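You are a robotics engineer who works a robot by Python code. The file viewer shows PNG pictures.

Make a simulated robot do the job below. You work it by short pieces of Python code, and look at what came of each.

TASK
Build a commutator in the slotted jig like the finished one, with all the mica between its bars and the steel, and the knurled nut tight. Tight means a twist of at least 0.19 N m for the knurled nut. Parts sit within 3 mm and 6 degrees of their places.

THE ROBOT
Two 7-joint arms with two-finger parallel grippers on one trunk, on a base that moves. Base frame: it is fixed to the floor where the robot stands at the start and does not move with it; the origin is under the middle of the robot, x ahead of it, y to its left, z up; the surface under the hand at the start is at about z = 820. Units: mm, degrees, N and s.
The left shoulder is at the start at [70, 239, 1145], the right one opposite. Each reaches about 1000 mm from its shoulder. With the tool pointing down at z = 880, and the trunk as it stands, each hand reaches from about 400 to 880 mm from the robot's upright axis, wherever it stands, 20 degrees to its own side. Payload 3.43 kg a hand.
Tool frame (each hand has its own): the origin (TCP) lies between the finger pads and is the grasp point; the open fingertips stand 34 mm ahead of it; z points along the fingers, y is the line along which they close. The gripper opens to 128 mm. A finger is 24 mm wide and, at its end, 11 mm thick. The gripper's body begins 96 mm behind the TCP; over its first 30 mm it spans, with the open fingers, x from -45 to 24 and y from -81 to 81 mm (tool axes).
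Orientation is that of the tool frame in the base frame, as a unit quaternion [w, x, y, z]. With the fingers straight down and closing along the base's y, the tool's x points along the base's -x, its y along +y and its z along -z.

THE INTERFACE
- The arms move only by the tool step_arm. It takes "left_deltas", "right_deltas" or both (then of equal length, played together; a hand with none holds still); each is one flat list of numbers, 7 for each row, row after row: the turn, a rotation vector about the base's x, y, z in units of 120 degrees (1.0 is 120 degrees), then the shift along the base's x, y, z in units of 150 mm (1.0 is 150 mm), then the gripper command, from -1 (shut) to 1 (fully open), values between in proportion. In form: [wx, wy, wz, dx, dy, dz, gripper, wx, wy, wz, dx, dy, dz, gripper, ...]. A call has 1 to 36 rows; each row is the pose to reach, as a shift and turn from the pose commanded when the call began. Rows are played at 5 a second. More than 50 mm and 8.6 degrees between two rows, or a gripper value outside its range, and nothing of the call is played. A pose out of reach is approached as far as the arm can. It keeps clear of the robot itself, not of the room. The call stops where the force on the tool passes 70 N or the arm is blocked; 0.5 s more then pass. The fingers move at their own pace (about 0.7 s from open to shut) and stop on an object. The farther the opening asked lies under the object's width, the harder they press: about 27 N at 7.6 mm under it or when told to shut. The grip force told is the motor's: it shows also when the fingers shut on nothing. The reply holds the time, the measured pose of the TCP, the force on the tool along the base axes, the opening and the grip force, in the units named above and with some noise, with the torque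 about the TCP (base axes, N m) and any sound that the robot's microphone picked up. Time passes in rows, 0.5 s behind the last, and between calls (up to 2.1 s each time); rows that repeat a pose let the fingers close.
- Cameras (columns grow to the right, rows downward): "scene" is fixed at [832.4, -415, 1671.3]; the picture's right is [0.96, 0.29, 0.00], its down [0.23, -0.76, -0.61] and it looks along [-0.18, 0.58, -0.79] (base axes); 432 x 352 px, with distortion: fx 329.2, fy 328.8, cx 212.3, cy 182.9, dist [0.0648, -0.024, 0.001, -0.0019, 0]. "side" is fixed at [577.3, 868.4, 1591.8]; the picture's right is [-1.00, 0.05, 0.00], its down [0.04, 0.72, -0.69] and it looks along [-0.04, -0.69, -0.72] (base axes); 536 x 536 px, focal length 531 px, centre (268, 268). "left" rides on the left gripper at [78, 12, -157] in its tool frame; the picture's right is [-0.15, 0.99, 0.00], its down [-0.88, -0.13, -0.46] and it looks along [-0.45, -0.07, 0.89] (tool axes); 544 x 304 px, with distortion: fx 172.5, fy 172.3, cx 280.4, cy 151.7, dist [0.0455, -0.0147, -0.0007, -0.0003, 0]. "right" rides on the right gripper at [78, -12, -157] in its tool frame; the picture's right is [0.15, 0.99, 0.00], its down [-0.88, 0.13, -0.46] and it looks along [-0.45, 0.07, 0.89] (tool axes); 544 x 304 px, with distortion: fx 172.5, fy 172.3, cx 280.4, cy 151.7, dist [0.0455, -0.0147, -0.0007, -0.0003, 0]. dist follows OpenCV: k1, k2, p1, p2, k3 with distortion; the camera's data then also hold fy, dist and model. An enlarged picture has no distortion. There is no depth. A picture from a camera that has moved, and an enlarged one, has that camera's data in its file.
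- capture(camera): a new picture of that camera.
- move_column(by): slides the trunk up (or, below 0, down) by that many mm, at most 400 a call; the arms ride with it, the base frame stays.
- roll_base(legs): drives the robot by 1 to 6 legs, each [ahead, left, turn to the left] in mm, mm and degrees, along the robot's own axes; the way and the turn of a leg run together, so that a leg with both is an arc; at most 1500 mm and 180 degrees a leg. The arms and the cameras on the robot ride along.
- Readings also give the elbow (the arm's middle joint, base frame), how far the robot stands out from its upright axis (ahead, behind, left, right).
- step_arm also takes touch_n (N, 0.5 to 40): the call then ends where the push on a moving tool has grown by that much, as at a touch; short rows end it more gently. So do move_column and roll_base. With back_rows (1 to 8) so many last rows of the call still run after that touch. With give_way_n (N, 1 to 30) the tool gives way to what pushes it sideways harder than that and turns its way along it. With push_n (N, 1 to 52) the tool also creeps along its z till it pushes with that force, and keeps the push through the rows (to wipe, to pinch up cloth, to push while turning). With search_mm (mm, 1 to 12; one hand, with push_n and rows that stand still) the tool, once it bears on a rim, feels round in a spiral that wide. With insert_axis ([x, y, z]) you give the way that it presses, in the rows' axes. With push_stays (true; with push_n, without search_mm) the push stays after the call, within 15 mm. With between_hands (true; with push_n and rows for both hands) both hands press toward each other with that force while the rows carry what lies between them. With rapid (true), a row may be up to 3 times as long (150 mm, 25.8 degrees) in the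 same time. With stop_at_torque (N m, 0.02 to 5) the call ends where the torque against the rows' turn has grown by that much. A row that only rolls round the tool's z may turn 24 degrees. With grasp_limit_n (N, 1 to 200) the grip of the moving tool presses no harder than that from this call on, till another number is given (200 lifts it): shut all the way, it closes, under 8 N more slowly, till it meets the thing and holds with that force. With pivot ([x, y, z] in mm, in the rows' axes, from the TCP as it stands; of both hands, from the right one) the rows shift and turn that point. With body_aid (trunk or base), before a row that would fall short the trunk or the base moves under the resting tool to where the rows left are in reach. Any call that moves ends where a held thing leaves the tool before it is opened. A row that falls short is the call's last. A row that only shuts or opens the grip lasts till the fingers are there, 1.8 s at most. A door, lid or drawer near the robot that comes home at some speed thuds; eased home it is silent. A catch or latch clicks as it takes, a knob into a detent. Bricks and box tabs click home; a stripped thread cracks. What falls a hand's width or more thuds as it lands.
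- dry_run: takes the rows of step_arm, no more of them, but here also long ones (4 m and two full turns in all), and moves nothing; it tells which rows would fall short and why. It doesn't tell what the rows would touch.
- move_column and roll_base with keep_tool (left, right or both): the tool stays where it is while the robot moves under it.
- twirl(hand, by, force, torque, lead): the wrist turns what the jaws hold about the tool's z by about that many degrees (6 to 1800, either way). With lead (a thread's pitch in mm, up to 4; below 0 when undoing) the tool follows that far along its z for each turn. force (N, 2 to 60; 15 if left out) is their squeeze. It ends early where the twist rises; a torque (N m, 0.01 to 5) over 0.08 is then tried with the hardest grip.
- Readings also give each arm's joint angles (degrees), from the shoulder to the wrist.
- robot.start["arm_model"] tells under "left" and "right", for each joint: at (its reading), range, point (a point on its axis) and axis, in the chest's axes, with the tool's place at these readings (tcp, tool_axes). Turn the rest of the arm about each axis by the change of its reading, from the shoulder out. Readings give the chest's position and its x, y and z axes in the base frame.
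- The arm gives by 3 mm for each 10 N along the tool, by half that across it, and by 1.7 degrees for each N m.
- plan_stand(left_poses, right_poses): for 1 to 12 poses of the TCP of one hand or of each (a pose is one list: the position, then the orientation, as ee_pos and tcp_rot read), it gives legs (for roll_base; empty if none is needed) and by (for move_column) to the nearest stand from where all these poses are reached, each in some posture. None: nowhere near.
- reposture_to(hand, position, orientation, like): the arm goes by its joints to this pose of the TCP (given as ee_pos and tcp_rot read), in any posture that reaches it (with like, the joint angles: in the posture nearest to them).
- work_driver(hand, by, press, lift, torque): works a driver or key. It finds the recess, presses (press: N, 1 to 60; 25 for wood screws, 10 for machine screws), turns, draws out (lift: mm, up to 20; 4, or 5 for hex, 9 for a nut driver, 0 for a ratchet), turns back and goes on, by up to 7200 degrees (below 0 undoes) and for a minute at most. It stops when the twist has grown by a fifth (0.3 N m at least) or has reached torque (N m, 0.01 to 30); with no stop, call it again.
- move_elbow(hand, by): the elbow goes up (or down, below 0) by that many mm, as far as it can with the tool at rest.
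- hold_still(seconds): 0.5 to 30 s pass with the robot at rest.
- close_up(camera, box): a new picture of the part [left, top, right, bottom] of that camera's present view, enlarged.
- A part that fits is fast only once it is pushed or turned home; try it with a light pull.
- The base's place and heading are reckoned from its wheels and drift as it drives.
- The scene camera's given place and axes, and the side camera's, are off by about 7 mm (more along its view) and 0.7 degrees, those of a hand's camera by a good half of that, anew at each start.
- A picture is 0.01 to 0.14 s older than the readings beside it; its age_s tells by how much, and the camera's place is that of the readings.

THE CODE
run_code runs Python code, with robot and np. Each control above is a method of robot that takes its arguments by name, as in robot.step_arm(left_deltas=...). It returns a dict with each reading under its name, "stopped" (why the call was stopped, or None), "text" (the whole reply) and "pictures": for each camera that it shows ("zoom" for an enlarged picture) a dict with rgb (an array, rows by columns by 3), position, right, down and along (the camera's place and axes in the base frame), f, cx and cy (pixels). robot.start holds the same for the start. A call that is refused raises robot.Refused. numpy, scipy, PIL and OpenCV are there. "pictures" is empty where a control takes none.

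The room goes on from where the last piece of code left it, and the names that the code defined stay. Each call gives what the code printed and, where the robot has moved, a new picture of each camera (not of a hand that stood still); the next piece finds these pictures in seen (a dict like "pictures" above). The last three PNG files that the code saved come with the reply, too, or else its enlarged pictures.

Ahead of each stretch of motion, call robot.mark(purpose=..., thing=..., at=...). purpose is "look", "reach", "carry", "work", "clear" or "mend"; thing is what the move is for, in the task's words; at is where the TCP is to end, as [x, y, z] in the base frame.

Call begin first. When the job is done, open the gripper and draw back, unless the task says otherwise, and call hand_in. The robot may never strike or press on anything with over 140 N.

Request:
begin()

```text
The code runs in /workdir/runs/start0.
time: 0.0
left_ee_pos: [457.9, 393.0, 1043.1]
left_tcp_rot: [0.001, 0.0, 1.0, 0.0]
left_force: [-0.3, -0.3, -1.1]
left_torque: [-0.01, -0.02, -0.01]
left_width: 128.1
left_finger_force: 0.2
left_joint angles: [-27.0, 119.2, 33.6, 122.2, -66.4, 79.1, -135.0]
left_elbow: [194.4, 603.8, 1333.9]
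right_ee_pos: [442.4, 16.9, 1081.6]
right_tcp_rot: [0.0, 0.0, 1.0, -0.002]
right_force: [0.3, 0.9, 0.3]
right_torque: [0.01, -0.03, -0.01]
right_width: 128.1
right_finger_force: 0.0
right_joint angles: [95.7, 11.7, -67.1, 113.6, -74.7, 109.4, -74.3]
right_elbow: [488.9, -298.0, 1202.6]
trunk travel left (down, up): [-625.0, 315.0]
robot x, y, heading: [-2.2, 2.3, -0.1]
stands out: [568.0, 299.0, 694.0, 370.0]
chest position: [3.4, 1.7, 1144.4]
chest axes: [[1.0, 0.0, -0.0035], [0.0, 1.0, -0.0016], [0.0035, 0.0016, 1.0]]
at 0 s; pictures: scene, right, left, side
```

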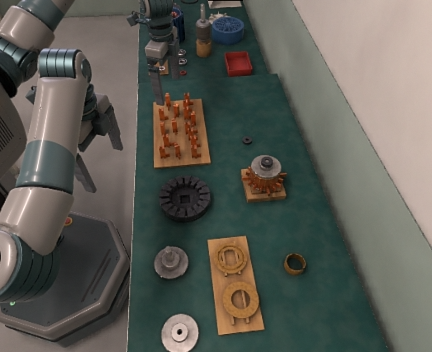

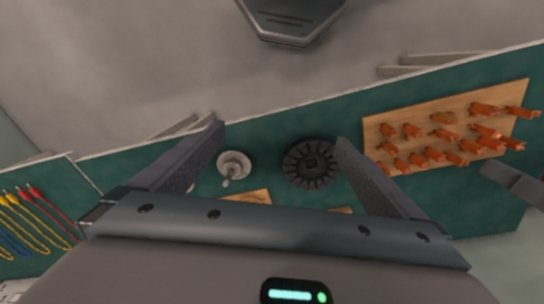

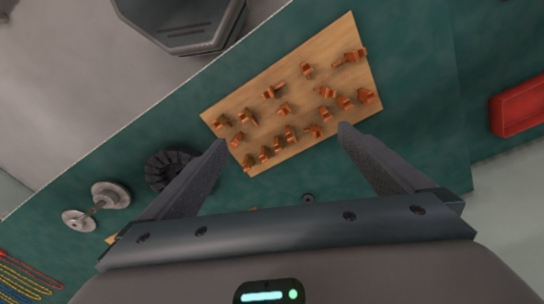

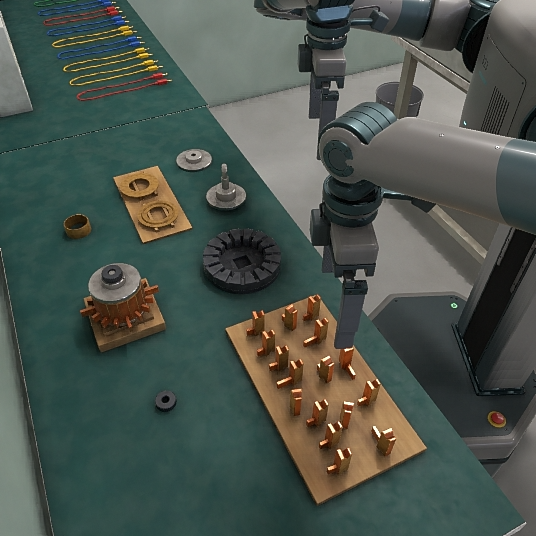

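```python
import numpy as np, cv2
from PIL import Image
print(robot.start.keys())
for k,v in robot.start['pictures'].items():
    print(k,{a:(b if a!='rgb' else b.shape) for a,b in v.items()})
def save(p,name,scale=1):
    im=Image.fromarray(p['rgb'])
    if scale!=1: im=im.resize((int(im.width*scale),int(im.height*scale)),Image.LANCZOS)
    im.save(name)
r=robot.close_up(camera='side',box=[70,250,180,360]); print(r['text']); print({a:(b if a!='rgb' else b.shape) for a,b in r['pictures']['zoom'].items()})
Z={}
Z['fin_side']=r['pictures']['zoom']
r=robot.close_up(camera='side',box=[190,210,295,315]); Z['jig_side']=r['pictures']['zoom']
r=robot.close_up(camera='side',box=[105,135,255,250]); Z['parts_side']=r['pictures']['zoom']
```

```text
dict_keys(['stopped', 'text', 'time', 'left_ee_pos', 'left_tcp_rot', 'left_force', 'left_torque', 'left_width', 'left_finger_force', 'left_joint angles', 'left_elbow', 'right_ee_pos', 'right_tcp_rot', 'right_force', 'right_torque', 'right_width', 'right_finger_force', 'right_joint angles', 'right_elbow', 'trunk travel left (down, up)', 'robot x, y, heading', 'stands out', 'chest position', 'chest axes', 'pictures', 'arm_model'])
scene {'position': array([ 832.4, -415. , 1671.3]), 'right': array([0.9558, 0.2941, 0.    ]), 'down': array([ 0.2329, -0.757 , -0.6104]), 'along': array([-0.1795,  0.5835, -0.7921]), 'f': 329.2, 'cx': 212.3, 'cy': 182.9, 'fy': 328.8, 'dist': array([ 0.0648, -0.024 ,  0.001 , -0.0019,  0.    ]), 'model': 'radial', 'age_s': 0.072, 'rgb': (352, 432, 3)}
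right {'position': array([ 364.6,    4.6, 1237.8]), 'right': array([-0.1462,  0.9893,  0.0016]), 'down': array([0.8814, 0.1296, 0.4545]), 'along': array([ 0.4493,  0.0679, -0.8908]), 'f': 172.5, 'cx': 280.4, 'cy': 151.7, 'fy': 172.3, 'dist': array([ 0.0455, -0.0147, -0.0007, -0.0003,  0.    ]), 'model': 'radial', 'age_s': 0.028, 'rgb': (304, 544, 3)}
left {'position': array([ 380.9,  403.7, 1201.7]), 'right': array([ 0.1468,  0.9891, -0.0013]), 'down': array([ 0.8801, -0.13  ,  0.4568]), 'along': array([ 0.4517, -0.0682, -0.8895]), 'f': 172.5, 'cx': 280.4, 'cy': 151.7, 'fy': 172.3, 'dist': array([ 0.0455, -0.0147, -0.0007, -0.0003,  0.    ]), 'model': 'radial', 'age_s': 0.029, 'rgb': (304, 544, 3)}
side {'position': array([ 577.3,  868.4, 1591.8]), 'right': array([-0.9986,  0.0527,  0.    ]), 'down': array([ 0.038 ,  0.7205, -0.6924]), 'along': array([-0.0365, -0.6915, -0.7215]), 'f': 530.9, 'cx': 268.0, 'cy': 268.0, 'age_s': 0.057, 'rgb': (536, 536, 3)}
4.87 times; it has an f, cx and cy of its own
{'position': array([ 577.3,  868.4, 1591.8]), 'right': array([-0.9986,  0.0527,  0.    ]), 'down': array([ 0.038 ,  0.7205, -0.6924]), 'along': array([-0.0365, -0.6915, -0.7215]), 'f': 2587.0, 'cx': 964.8, 'cy': 87.7, 'age_s': 0.057, 'rgb': (536, 536, 3)}
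at 0 s; pictures: 002_zoom.png, 003_zoom.png, 004_zoom.png
```

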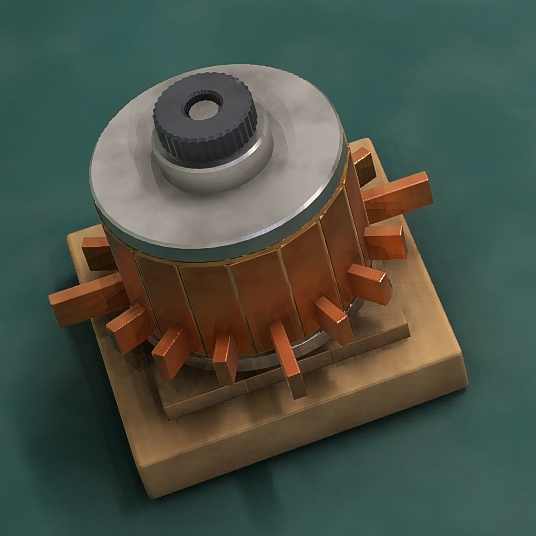

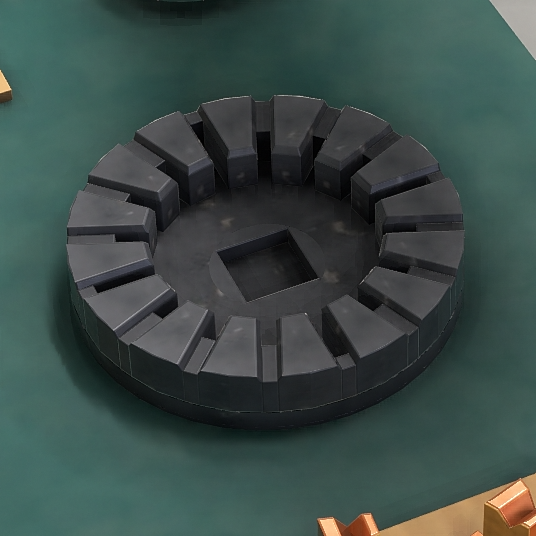

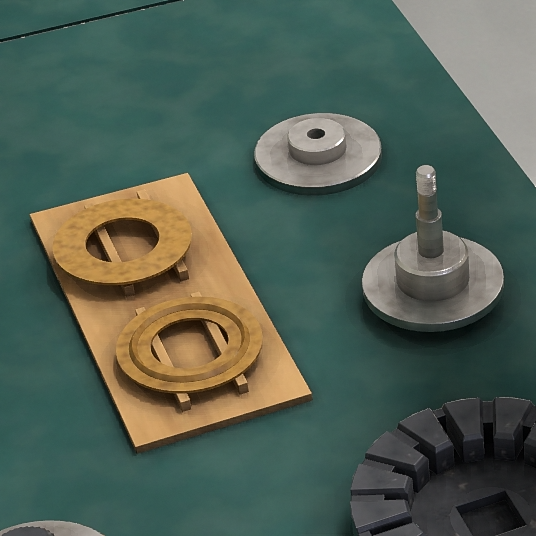

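```python
def cu(cam,box,key=None):
    r=robot.close_up(camera=cam,box=box); p=r['pictures']['zoom']
    if key: Z[key]=p
    return p
p=cu('side',[230,280,340,390],'bars_s1')
p=cu('side',[280,330,400,450],'bars_s2')
p=cu('side',[295,385,415,505],'bars_s3')
```

```text
at 0 s; pictures: 005_zoom.png, 006_zoom.png, 007_zoom.png
```

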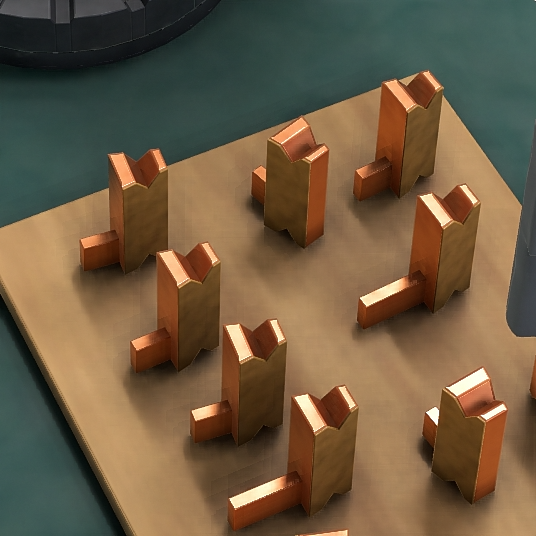

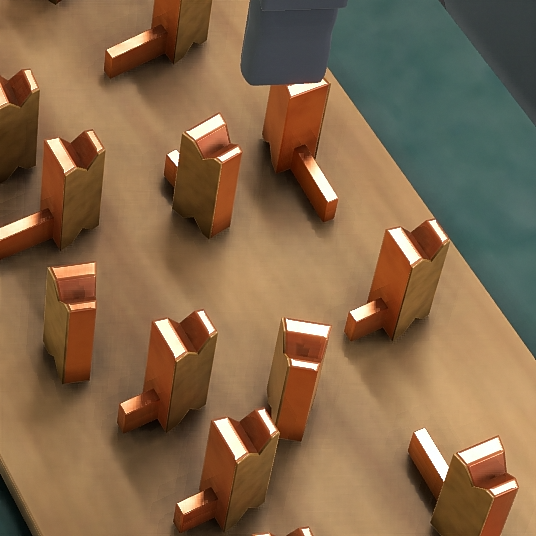

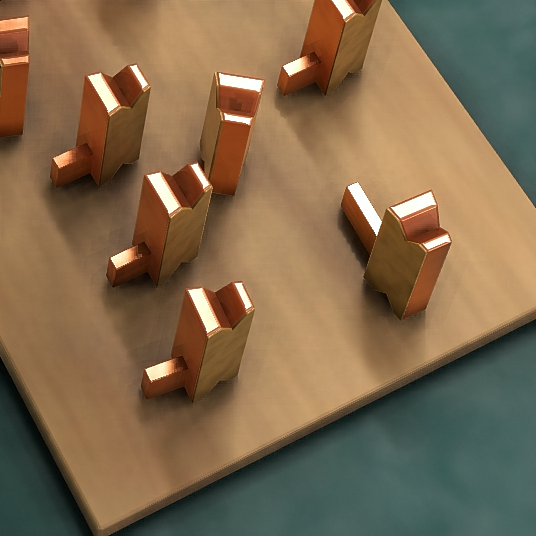

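```python
p=cu('scene',[145,88,225,178],'bars_c')
p=cu('scene',[150,168,222,228],'jig_c')
p=cu('scene',[228,145,300,205],'fin_c')
print(p['rgb'].shape)
```

```text
(349, 432, 3)
at 0 s; pictures: 008_zoom.png, 009_zoom.png, 010_zoom.png
```

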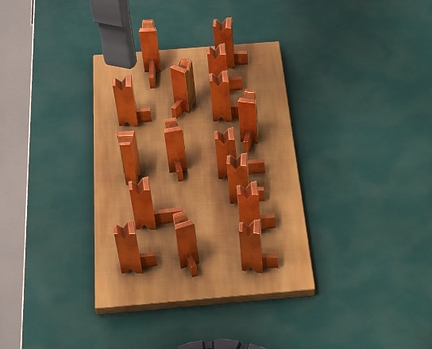

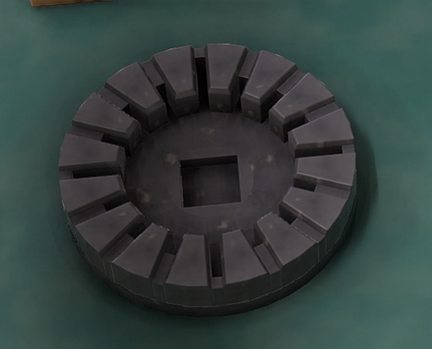

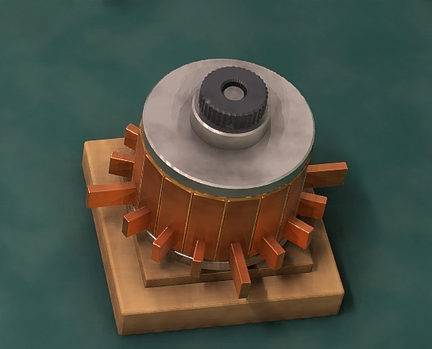

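```python
p=cu('scene',[140,235,212,295],'hub_c')
p=cu('scene',[190,232,290,338],'mica_c')
p=cu('scene',[145,292,217,352],'cap_c')
```

```text
at 0 s; pictures: 011_zoom.png, 012_zoom.png, 013_zoom.png
```

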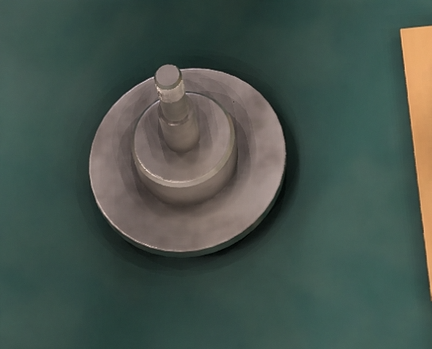

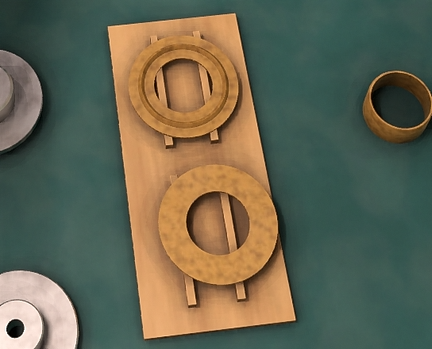

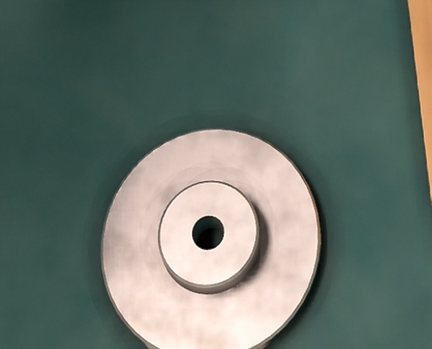

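```python
p=cu('side',[185,140,275,230],'hub_s'); save(p,'a.png',2)
p=cu('side',[108,155,198,245],'mica_s'); save(p,'b.png',2)
p=cu('side',[35,180,125,270],'slv_s'); 
p2=cu('side',[120,355,210,445],'nut_s')
im=np.hstack([p['rgb'],p2['rgb']]); Image.fromarray(im).save('c.png')
```

```text
at 0 s; pictures: a.png, b.png, c.png
```

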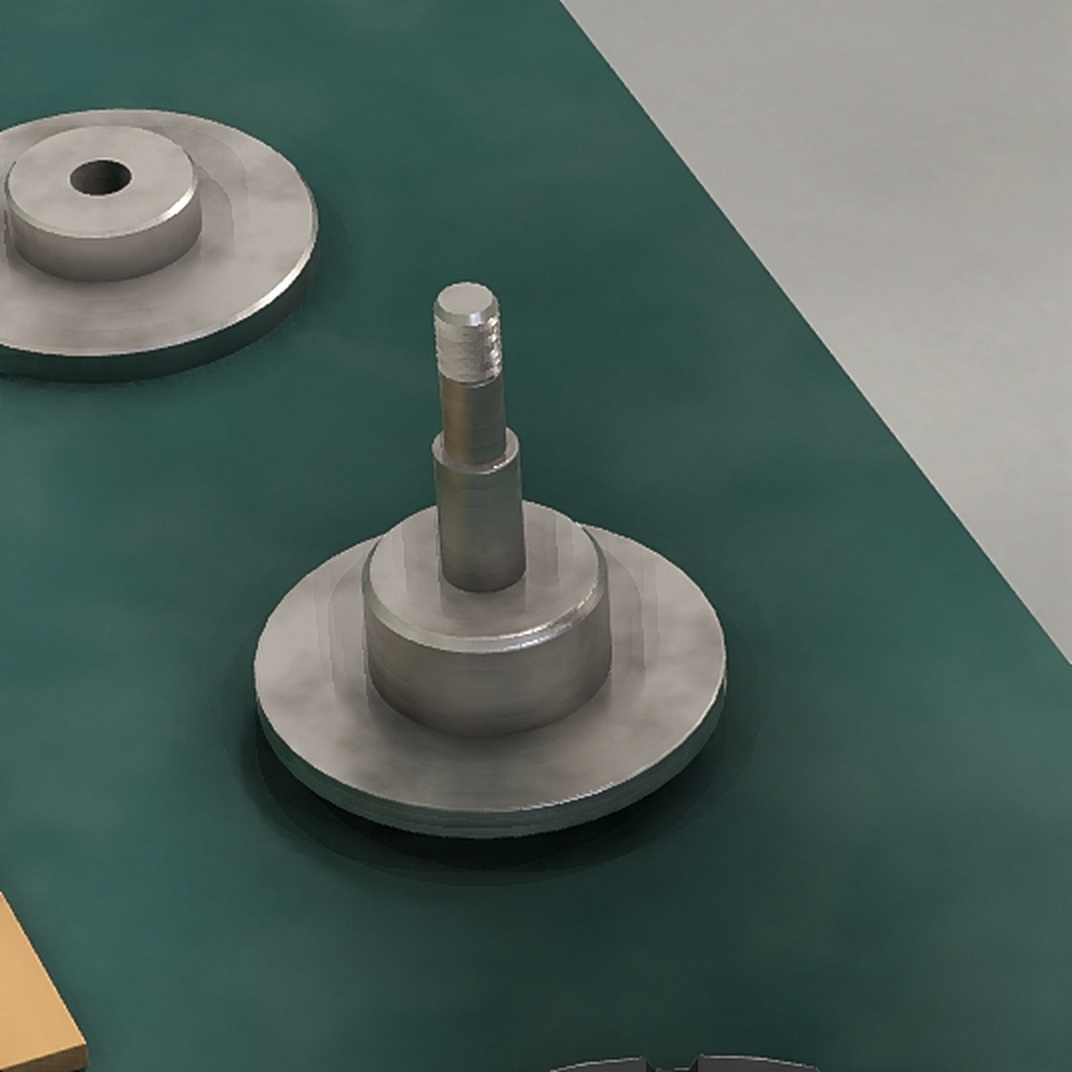

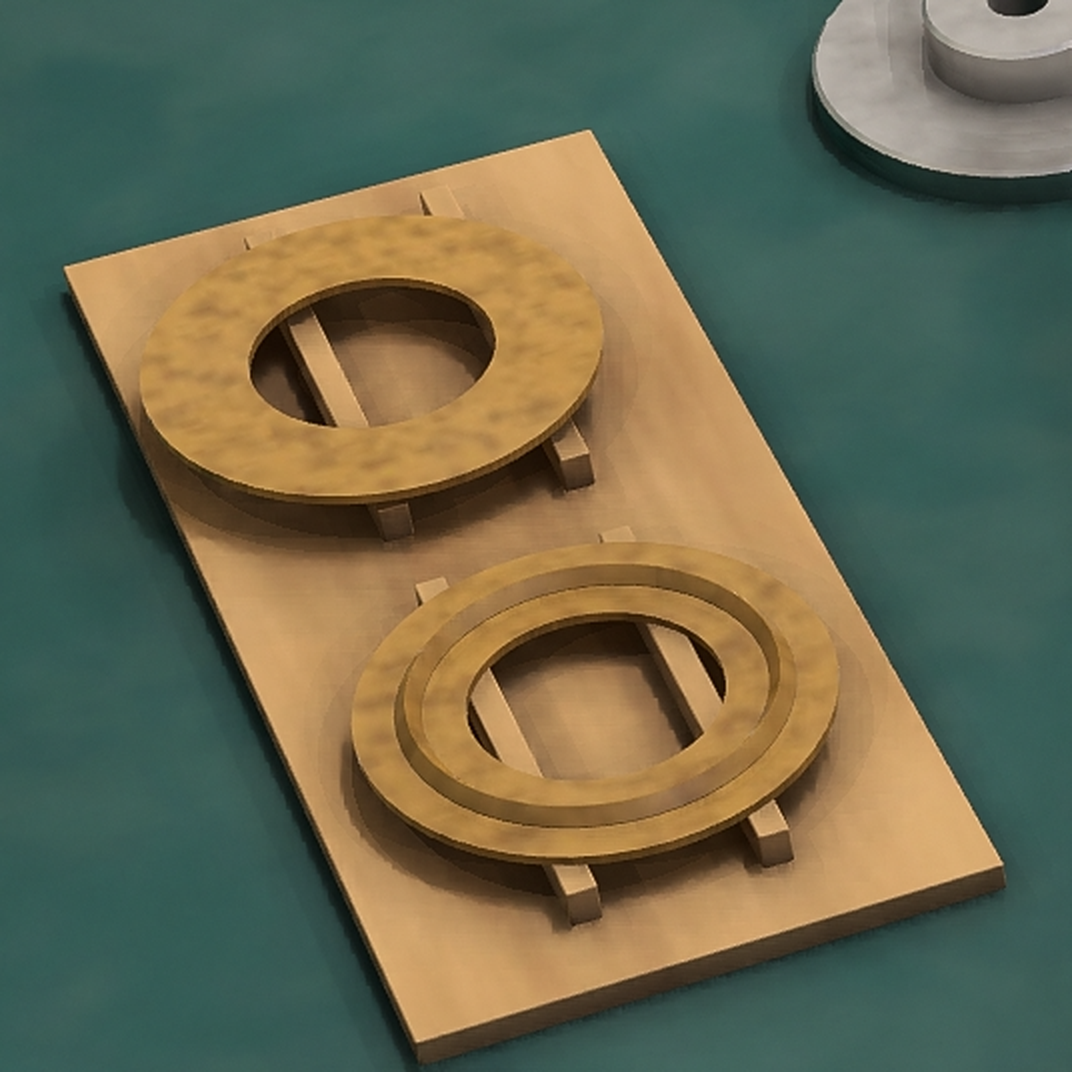

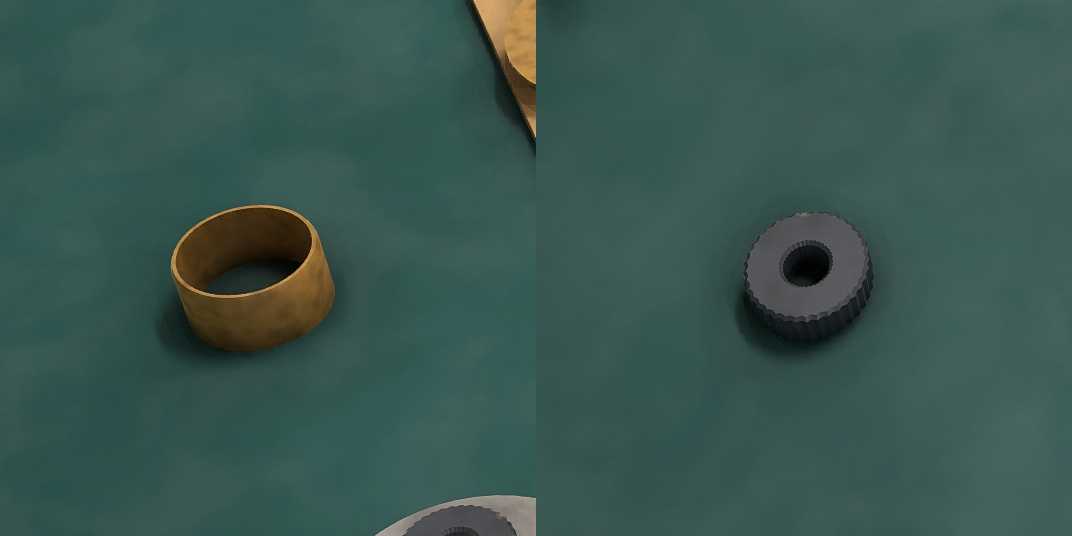

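```python
p=cu('right',[265,135,365,191],'jig_r'); save(p,'a.png',2); print({a:(b if a!='rgb' else b.shape) for a,b in p.items()})
p=cu('right',[185,138,285,194],'hub_r'); save(p,'b.png',2)
p=cu('left',[190,5,400,185],'bars_l'); save(p,'c.png',2); print({a:(b if a!='rgb' else b.shape) for a,b in p.items()})
print(robot.start['arm_model'])
```

```text
{'position': array([ 364.6,    4.6, 1237.8]), 'right': array([-0.1462,  0.9893,  0.0016]), 'down': array([0.8814, 0.1296, 0.4545]), 'along': array([ 0.4493,  0.0679, -0.8908]), 'f': 946.0, 'cx': 84.4, 'cy': 91.4, 'age_s': 0.028, 'rgb': (307, 544, 3)}
{'position': array([ 380.9,  403.7, 1201.7]), 'right': array([ 0.1468,  0.9891, -0.0013]), 'down': array([ 0.8801, -0.13  ,  0.4568]), 'along': array([ 0.4517, -0.0682, -0.8895]), 'f': 300.3, 'cx': 247.3, 'cy': 249.2, 'age_s': 0.029, 'rgb': (307, 544, 3)}
{'left': {'at': [-27.0, 119.2, 33.57, 122.2, -66.43, 79.09, -135.02], 'range': [[-66.0, 170.0], [-23.0, 147.0], [-147.0, 147.0], [2.0, 144.0], [-164.0, 164.0], [-115.0, 115.0], [-172.0, 172.0]], 'point': [[66.0, 161.4, 0.9], [66.0, 237.6, 1.0], [94.2, 349.7, 57.1], [191.6, 602.5, 189.9], [289.4, 547.2, 182.8], [448.8, 388.6, 140.1], [449.1, 388.7, 85.1]], 'axis': [[0.0, -1.0, -0.0016], [0.8926, 0.0007, -0.4509], [-0.22, -0.8722, -0.4368], [0.1655, 0.4079, -0.8979], [-0.6963, 0.6931, 0.1865], [0.7063, 0.7079, 0.0064], [-0.0065, -0.0026, 1.0]], 'slides': [False, False, False, False, False, False, False], 'tcp': [450.3, 389.2, -95.8], 'tool_axes': [[-1.0, -0.0007, -0.0065], [-0.0008, 1.0, 0.0026], [0.0065, 0.0026, -1.0]]}, 'right': {'at': [95.7, 11.68, -67.1, 113.61, -74.67, 109.43, -74.34], 'range': [[-66.0, 170.0], [-23.0, 147.0], [-147.0, 147.0], [2.0, 144.0], [-164.0, 164.0], [-115.0, 115.0], [-172.0, 172.0]], 'point': [[66.0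, -165.1, 0.3], [66.0, -241.3, 0.2], [191.2, -267.3, 13.1], [488.0, -298.7, 56.5], [491.4, -195.2, 100.7], [432.6, 12.4, 177.0], [432.9, 12.5, 122.0]], 'axis': [[0.0, -1.0, -0.0016], [0.1028, 0.0016, -0.9947], [0.9741, -0.2026, 0.1004], [-0.1731, -0.3825, 0.9076], [-0.2569, 0.9072, 0.3333], [-0.9627, -0.2704, -0.0062], [0.0058, 0.0023, -1.0]], 'slides': [False, False, False, False, False, False, False], 'tcp': [433.9, 13.0, -59.0], 'tool_axes': [[-1.0, -0.0004, -0.0058], [-0.0004, 1.0, 0.0023], [0.0058, 0.0023, -1.0]]}}
at 0 s; pictures: a.png, b.png, c.png
```

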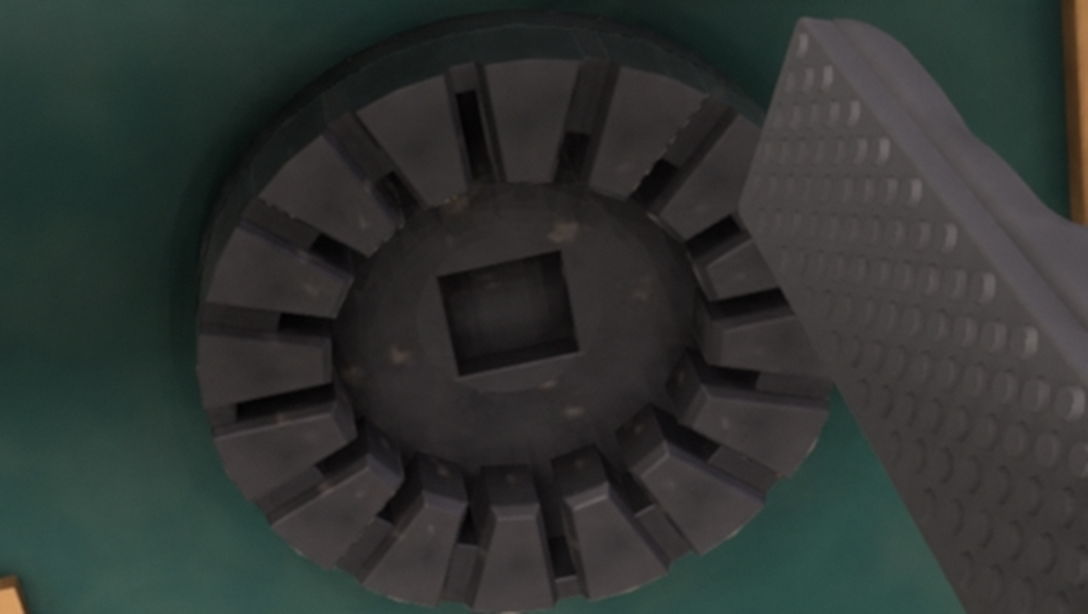

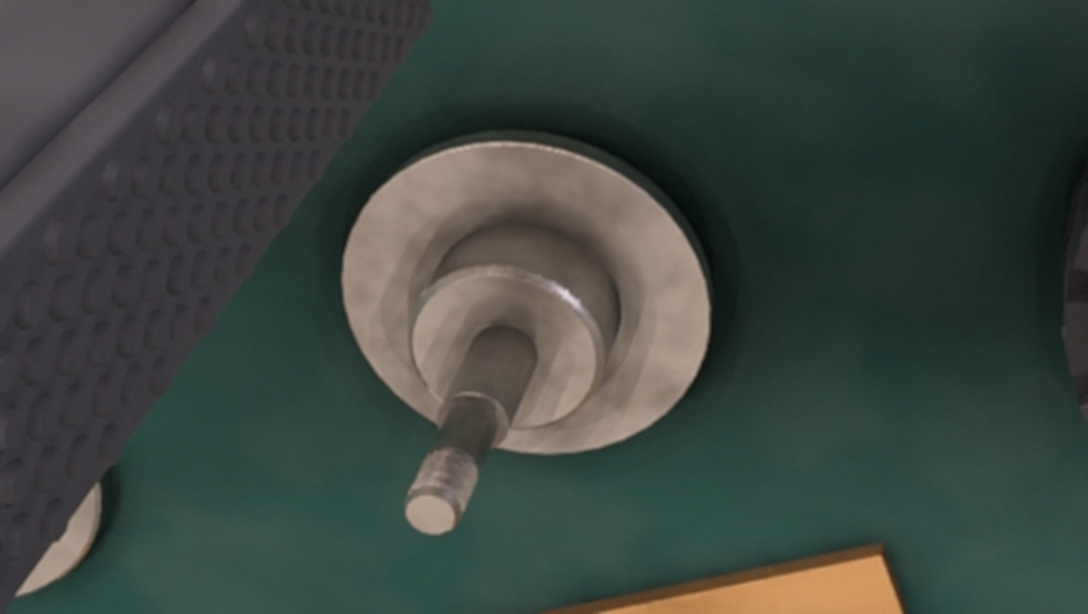

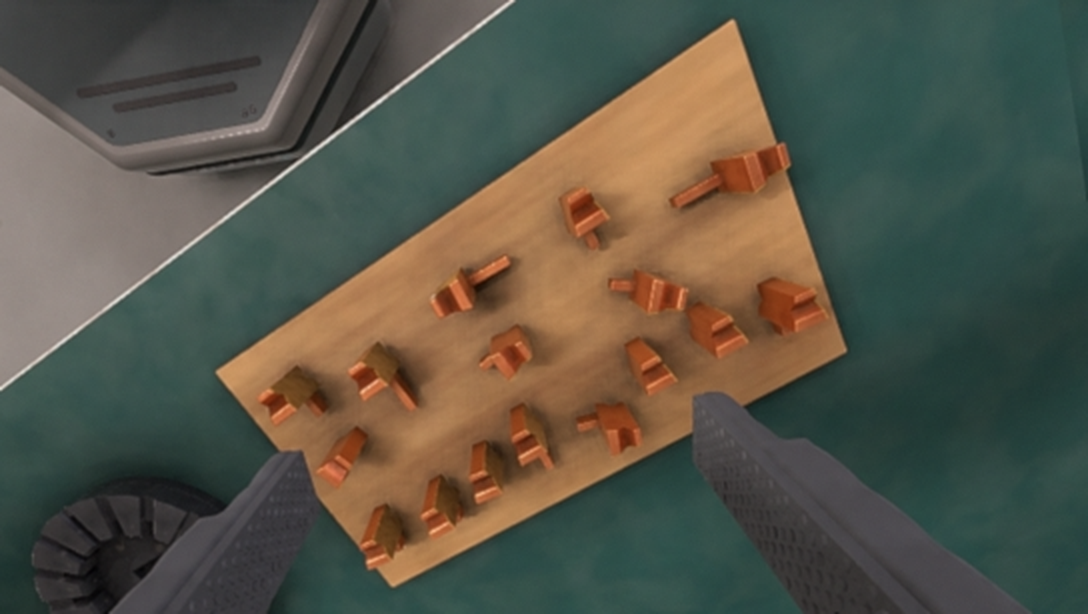

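```python
from scipy.spatial.transform import Rotation as Rot
from scipy.optimize import least_squares
import pickle
def camR(p): 
    M=np.array([p['right'],p['down'],p['along']],float)
    u,s,vt=np.linalg.svd(M); return u@vt
def proj(p,X):
    X=np.asarray(X,float); q=(X-p['position'])@camR(p).T
    return np.stack([p['f']*q[...,0]/q[...,2]+p['cx'],p['f']*q[...,1]/q[...,2]+p['cy']],-1)
def ray(p,uv):
    uv=np.asarray(uv,float)
    d=np.stack([(uv[...,0]-p['cx'])/p['f'],(uv[...,1]-p['cy'])/p['f'],np.ones(uv.shape[:-1])],-1)@camR(p)
    return d/np.linalg.norm(d,axis=-1,keepdims=True)
def onz(p,uv,z):
    d=ray(p,uv); t=(z-p['position'][2])/d[...,2]
    return p['position']+d*t[...,None]
SZ={'side':(536,536),'scene':(432,352),'left':(544,304),'right':(544,304)}
def mosaic(cam,box,scale=6):
    W,H=SZ[cam]; bw,bh=W/scale,H/scale
    nx=max(1,int(np.ceil((box[2]-box[0]-bw)/(bw*0.85)))+1); ny=max(1,int(np.ceil((box[3]-box[1]-bh)/(bh*0.85)))+1)
    xs=np.linspace(box[0],max(box[0],box[2]-bw),nx); ys=np.linspace(box[1],max(box[1],box[3]-bh),ny)
    ps=[]
    for y in ys:
        for x in xs:
            ps.append(robot.close_up(camera=cam,box=[float(x),float(y),float(min(W,x+bw)),float(min(H,y+bh))])['pictures']['zoom'])
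    f=robot.start['pictures'][cam]['f']*scale
    ex=np.array([[(0-p['cx'])/p['f'],(0-p['cy'])/p['f'],(p['rgb'].shape[1]-p['cx'])/p['f'],(p['rgb'].shape[0]-p['cy'])/p['f']] for p in ps])*f
    cx,cy=-np.floor(ex[:,0].min()),-np.floor(ex[:,1].min()); w=int(ex[:,2].max()+cx); h=int(ex[:,3].max()+cy)
    acc=np.zeros((h,w,3),np.float32); wt=np.zeros((h,w),np.float32)
    for p in ps:
        s=f/p['f']; 
        # continuous coords: pixel centre at +0.5
        A=np.array([[s,0,cx-s*p['cx']+0.5*s-0.5],[0,s,cy-s*p['cy']+0.5*s-0.5]])
        hh,ww=p['rgb'].shape[:2]
        m=np.minimum.outer(np.minimum(np.arange(hh),np.arange(hh)[::-1]),np.minimum(np.arange(ww),np.arange(ww)[::-1])).astype(np.float32)
        m=np.clip(m-2,0,30)
        mw=cv2.warpAffine(m,A,(w,h)); acc+=cv2.warpAffine(p['rgb'].astype(np.float32),A,(w,h),flags=cv2.INTER_CUBIC)*mw[...,None]; wt+=mw
    out=dict(ps[0]); out.update(rgb=np.clip(acc/np.maximum(wt,1e-6)[...,None],0,255).astype(np.uint8),f=f,cx=cx,cy=cy,cam=cam)
    out['position']=np.mean([p['position'] for p in ps],0)
    for k in ('right','down','along'): out[k]=np.mean([p[k] for p in ps],0)
    return out
M0={}
M0['side']=mosaic('side',[40,130,440,510])
M0['scene']=mosaic('scene',[135,80,320,352])
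M0['right']=mosaic('right',[170,70,544,230])
M0['left']=mosaic('left',[50,0,400,240])
for k,p in M0.items(): print(k,p['rgb'].shape,p['f'],p['cx'],p['cy'],p['position'])
save(M0['side'],'a.png',0.5); save(M0['right'],'b.png',0.6); save(M0['left'],'c.png',0.6)
```

```text
side (2281, 2401, 3) 3185.3999999999996 1369.0 829.0 [ 577.3  868.4 1591.8]
scene (1617, 1111, 3) 1975.1999999999998 465.0 616.0 [ 832.4 -415.  1671.3]
right (958, 2202, 3) 1035.0 654.0 489.0 [ 364.6    4.6 1237.8]
left (1420, 2056, 3) 1035.0 1348.0 893.0 [ 380.9  403.7 1201.7]
at 0 s; pictures: a.png, b.png, c.png
```

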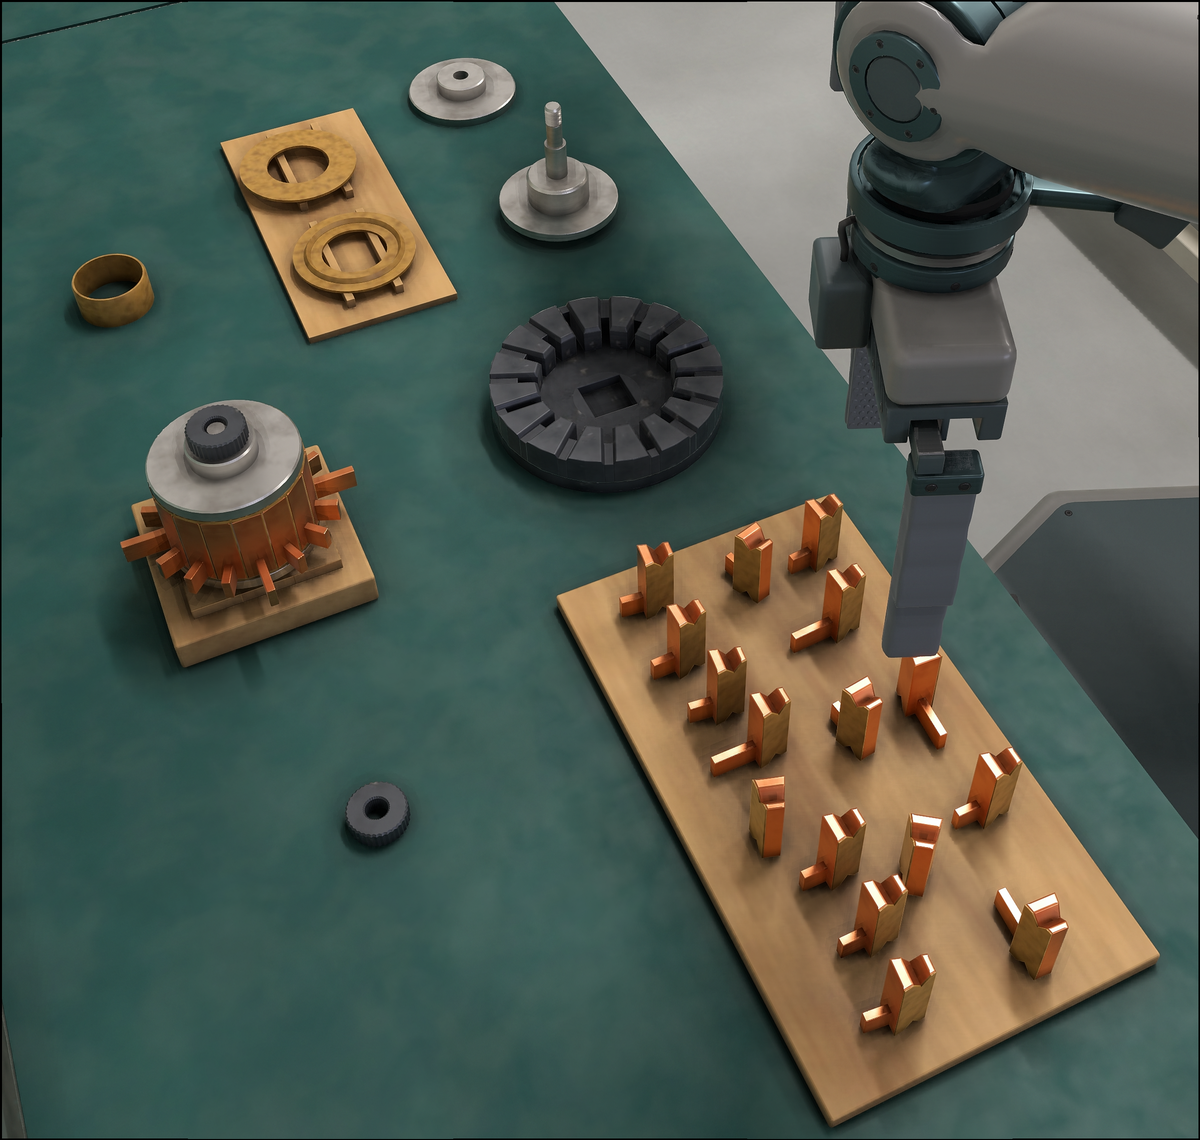

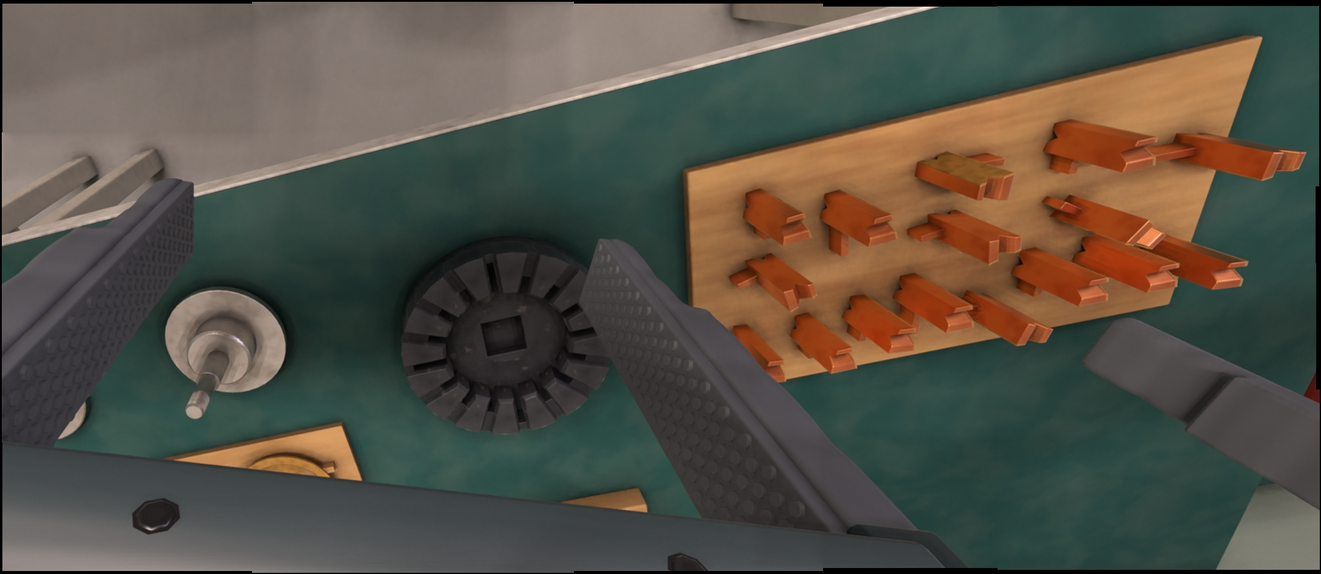

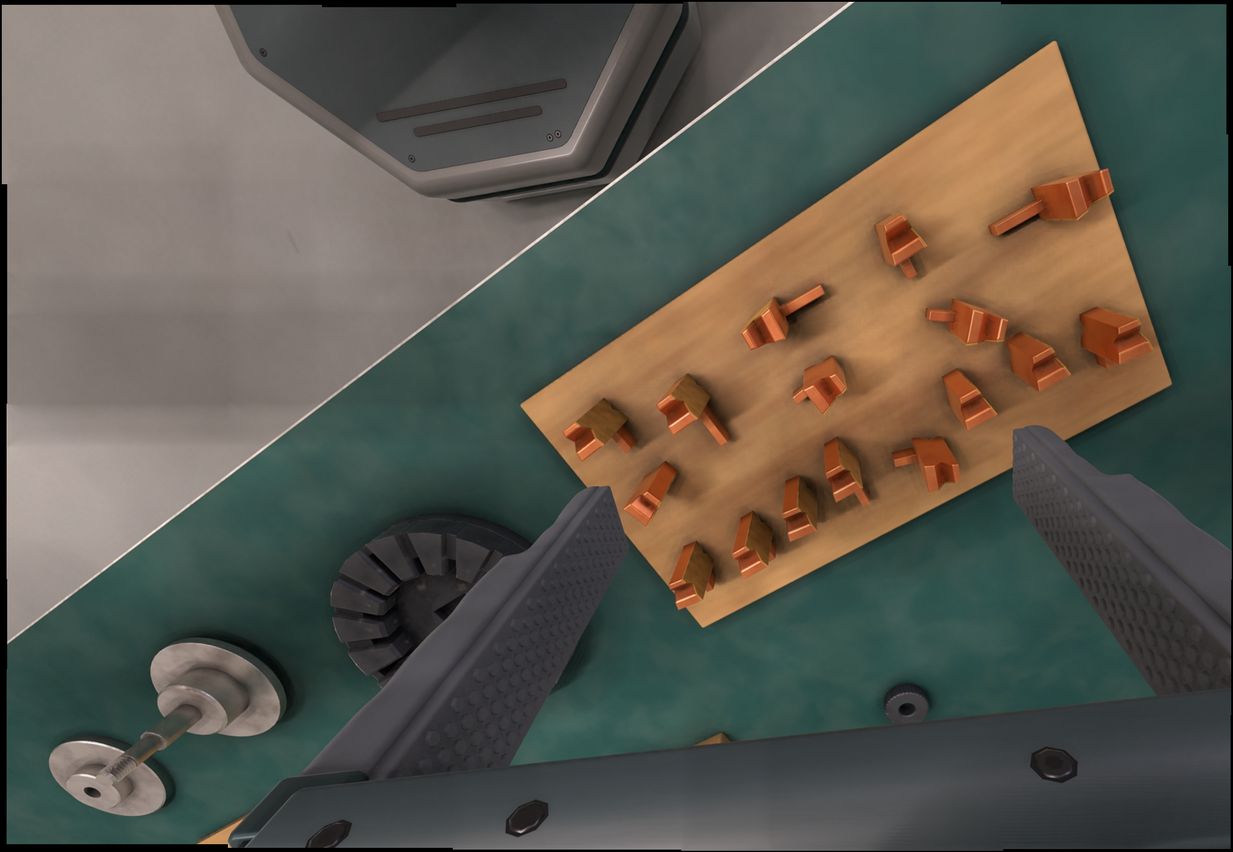

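```python
def crop(p,c,half,scale=4,grid=20,pts=None,segs=None,gain=1.0):
    if np.isscalar(half): half=(half,half)
    x0,y0=int(c[0]-half[0]),int(c[1]-half[1]); w,h=int(2*half[0]),int(2*half[1])
    A=np.array([[scale,0,-x0*scale+0.5*scale-0.5],[0,scale,-y0*scale+0.5*scale-0.5]],float)
    im=cv2.warpAffine(p['rgb'],A,(int(w*scale),int(h*scale)),flags=cv2.INTER_CUBIC)
    if gain!=1.0: im=(255*(im/255.)**(1/gain)).astype(np.uint8)
    im=np.ascontiguousarray(im)
    if grid:
        for x in range((x0//grid+1)*grid,x0+w,grid):
            X=int((x-x0)*scale); cv2.line(im,(X,0),(X,7),(255,255,0),1); cv2.line(im,(X,im.shape[0]-7),(X,im.shape[0]),(255,255,0),1); cv2.putText(im,str(x),(X-14,19),0,0.36,(255,255,0),1,cv2.LINE_AA)
        for y in range((y0//grid+1)*grid,y0+h,grid):
            Y=int((y-y0)*scale); cv2.line(im,(0,Y),(7,Y),(255,255,0),1); cv2.line(im,(im.shape[1]-7,Y),(im.shape[1],Y),(255,255,0),1); cv2.putText(im,str(y),(9,Y+4),0,0.36,(255,255,0),1,cv2.LINE_AA)
    def T(q): return tuple(int(v) for v in np.round(((np.asarray(q)-[x0,y0])*scale-0.5)*16))
    if segs is not None:
        for s in segs:
            col=(0,255,255)
            if isinstance(s,tuple): s,col=s
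            if np.abs(s).max()>1e5: continue
            for a,b in zip(s[:-1],s[1:]): cv2.line(im,T(a),T(b),col,1,cv2.LINE_AA,4)
    if pts is not None:
        for q in pts:
            if np.abs(q).max()<1e5: cv2.circle(im,T(q),24,(255,0,255),-1,cv2.LINE_AA,4)
    return im
def sheet(ims,name,cols=3):
    h=max(i.shape[0] for i in ims); w=max(i.shape[1] for i in ims)
    rows=(len(ims)+cols-1)//cols
    S=np.zeros((rows*h,cols*w,3),np.uint8)
    for k,i in enumerate(ims): S[(k//cols)*h:(k//cols)*h+i.shape[0],(k%cols)*w:(k%cols)*w+i.shape[1]]=i
    Image.fromarray(S).save(name)
save(M0['scene'],'a.png',1)
sheet([crop(M0['side'],(1214,790),(250,220),2.4,50,gain=1.6)],'b.png',1)
sheet([crop(M0['side'],(1650,1270),(200,190),3,50)],'c.png',1)
```

```text
at 0 s; pictures: a.png, b.png, c.png
```

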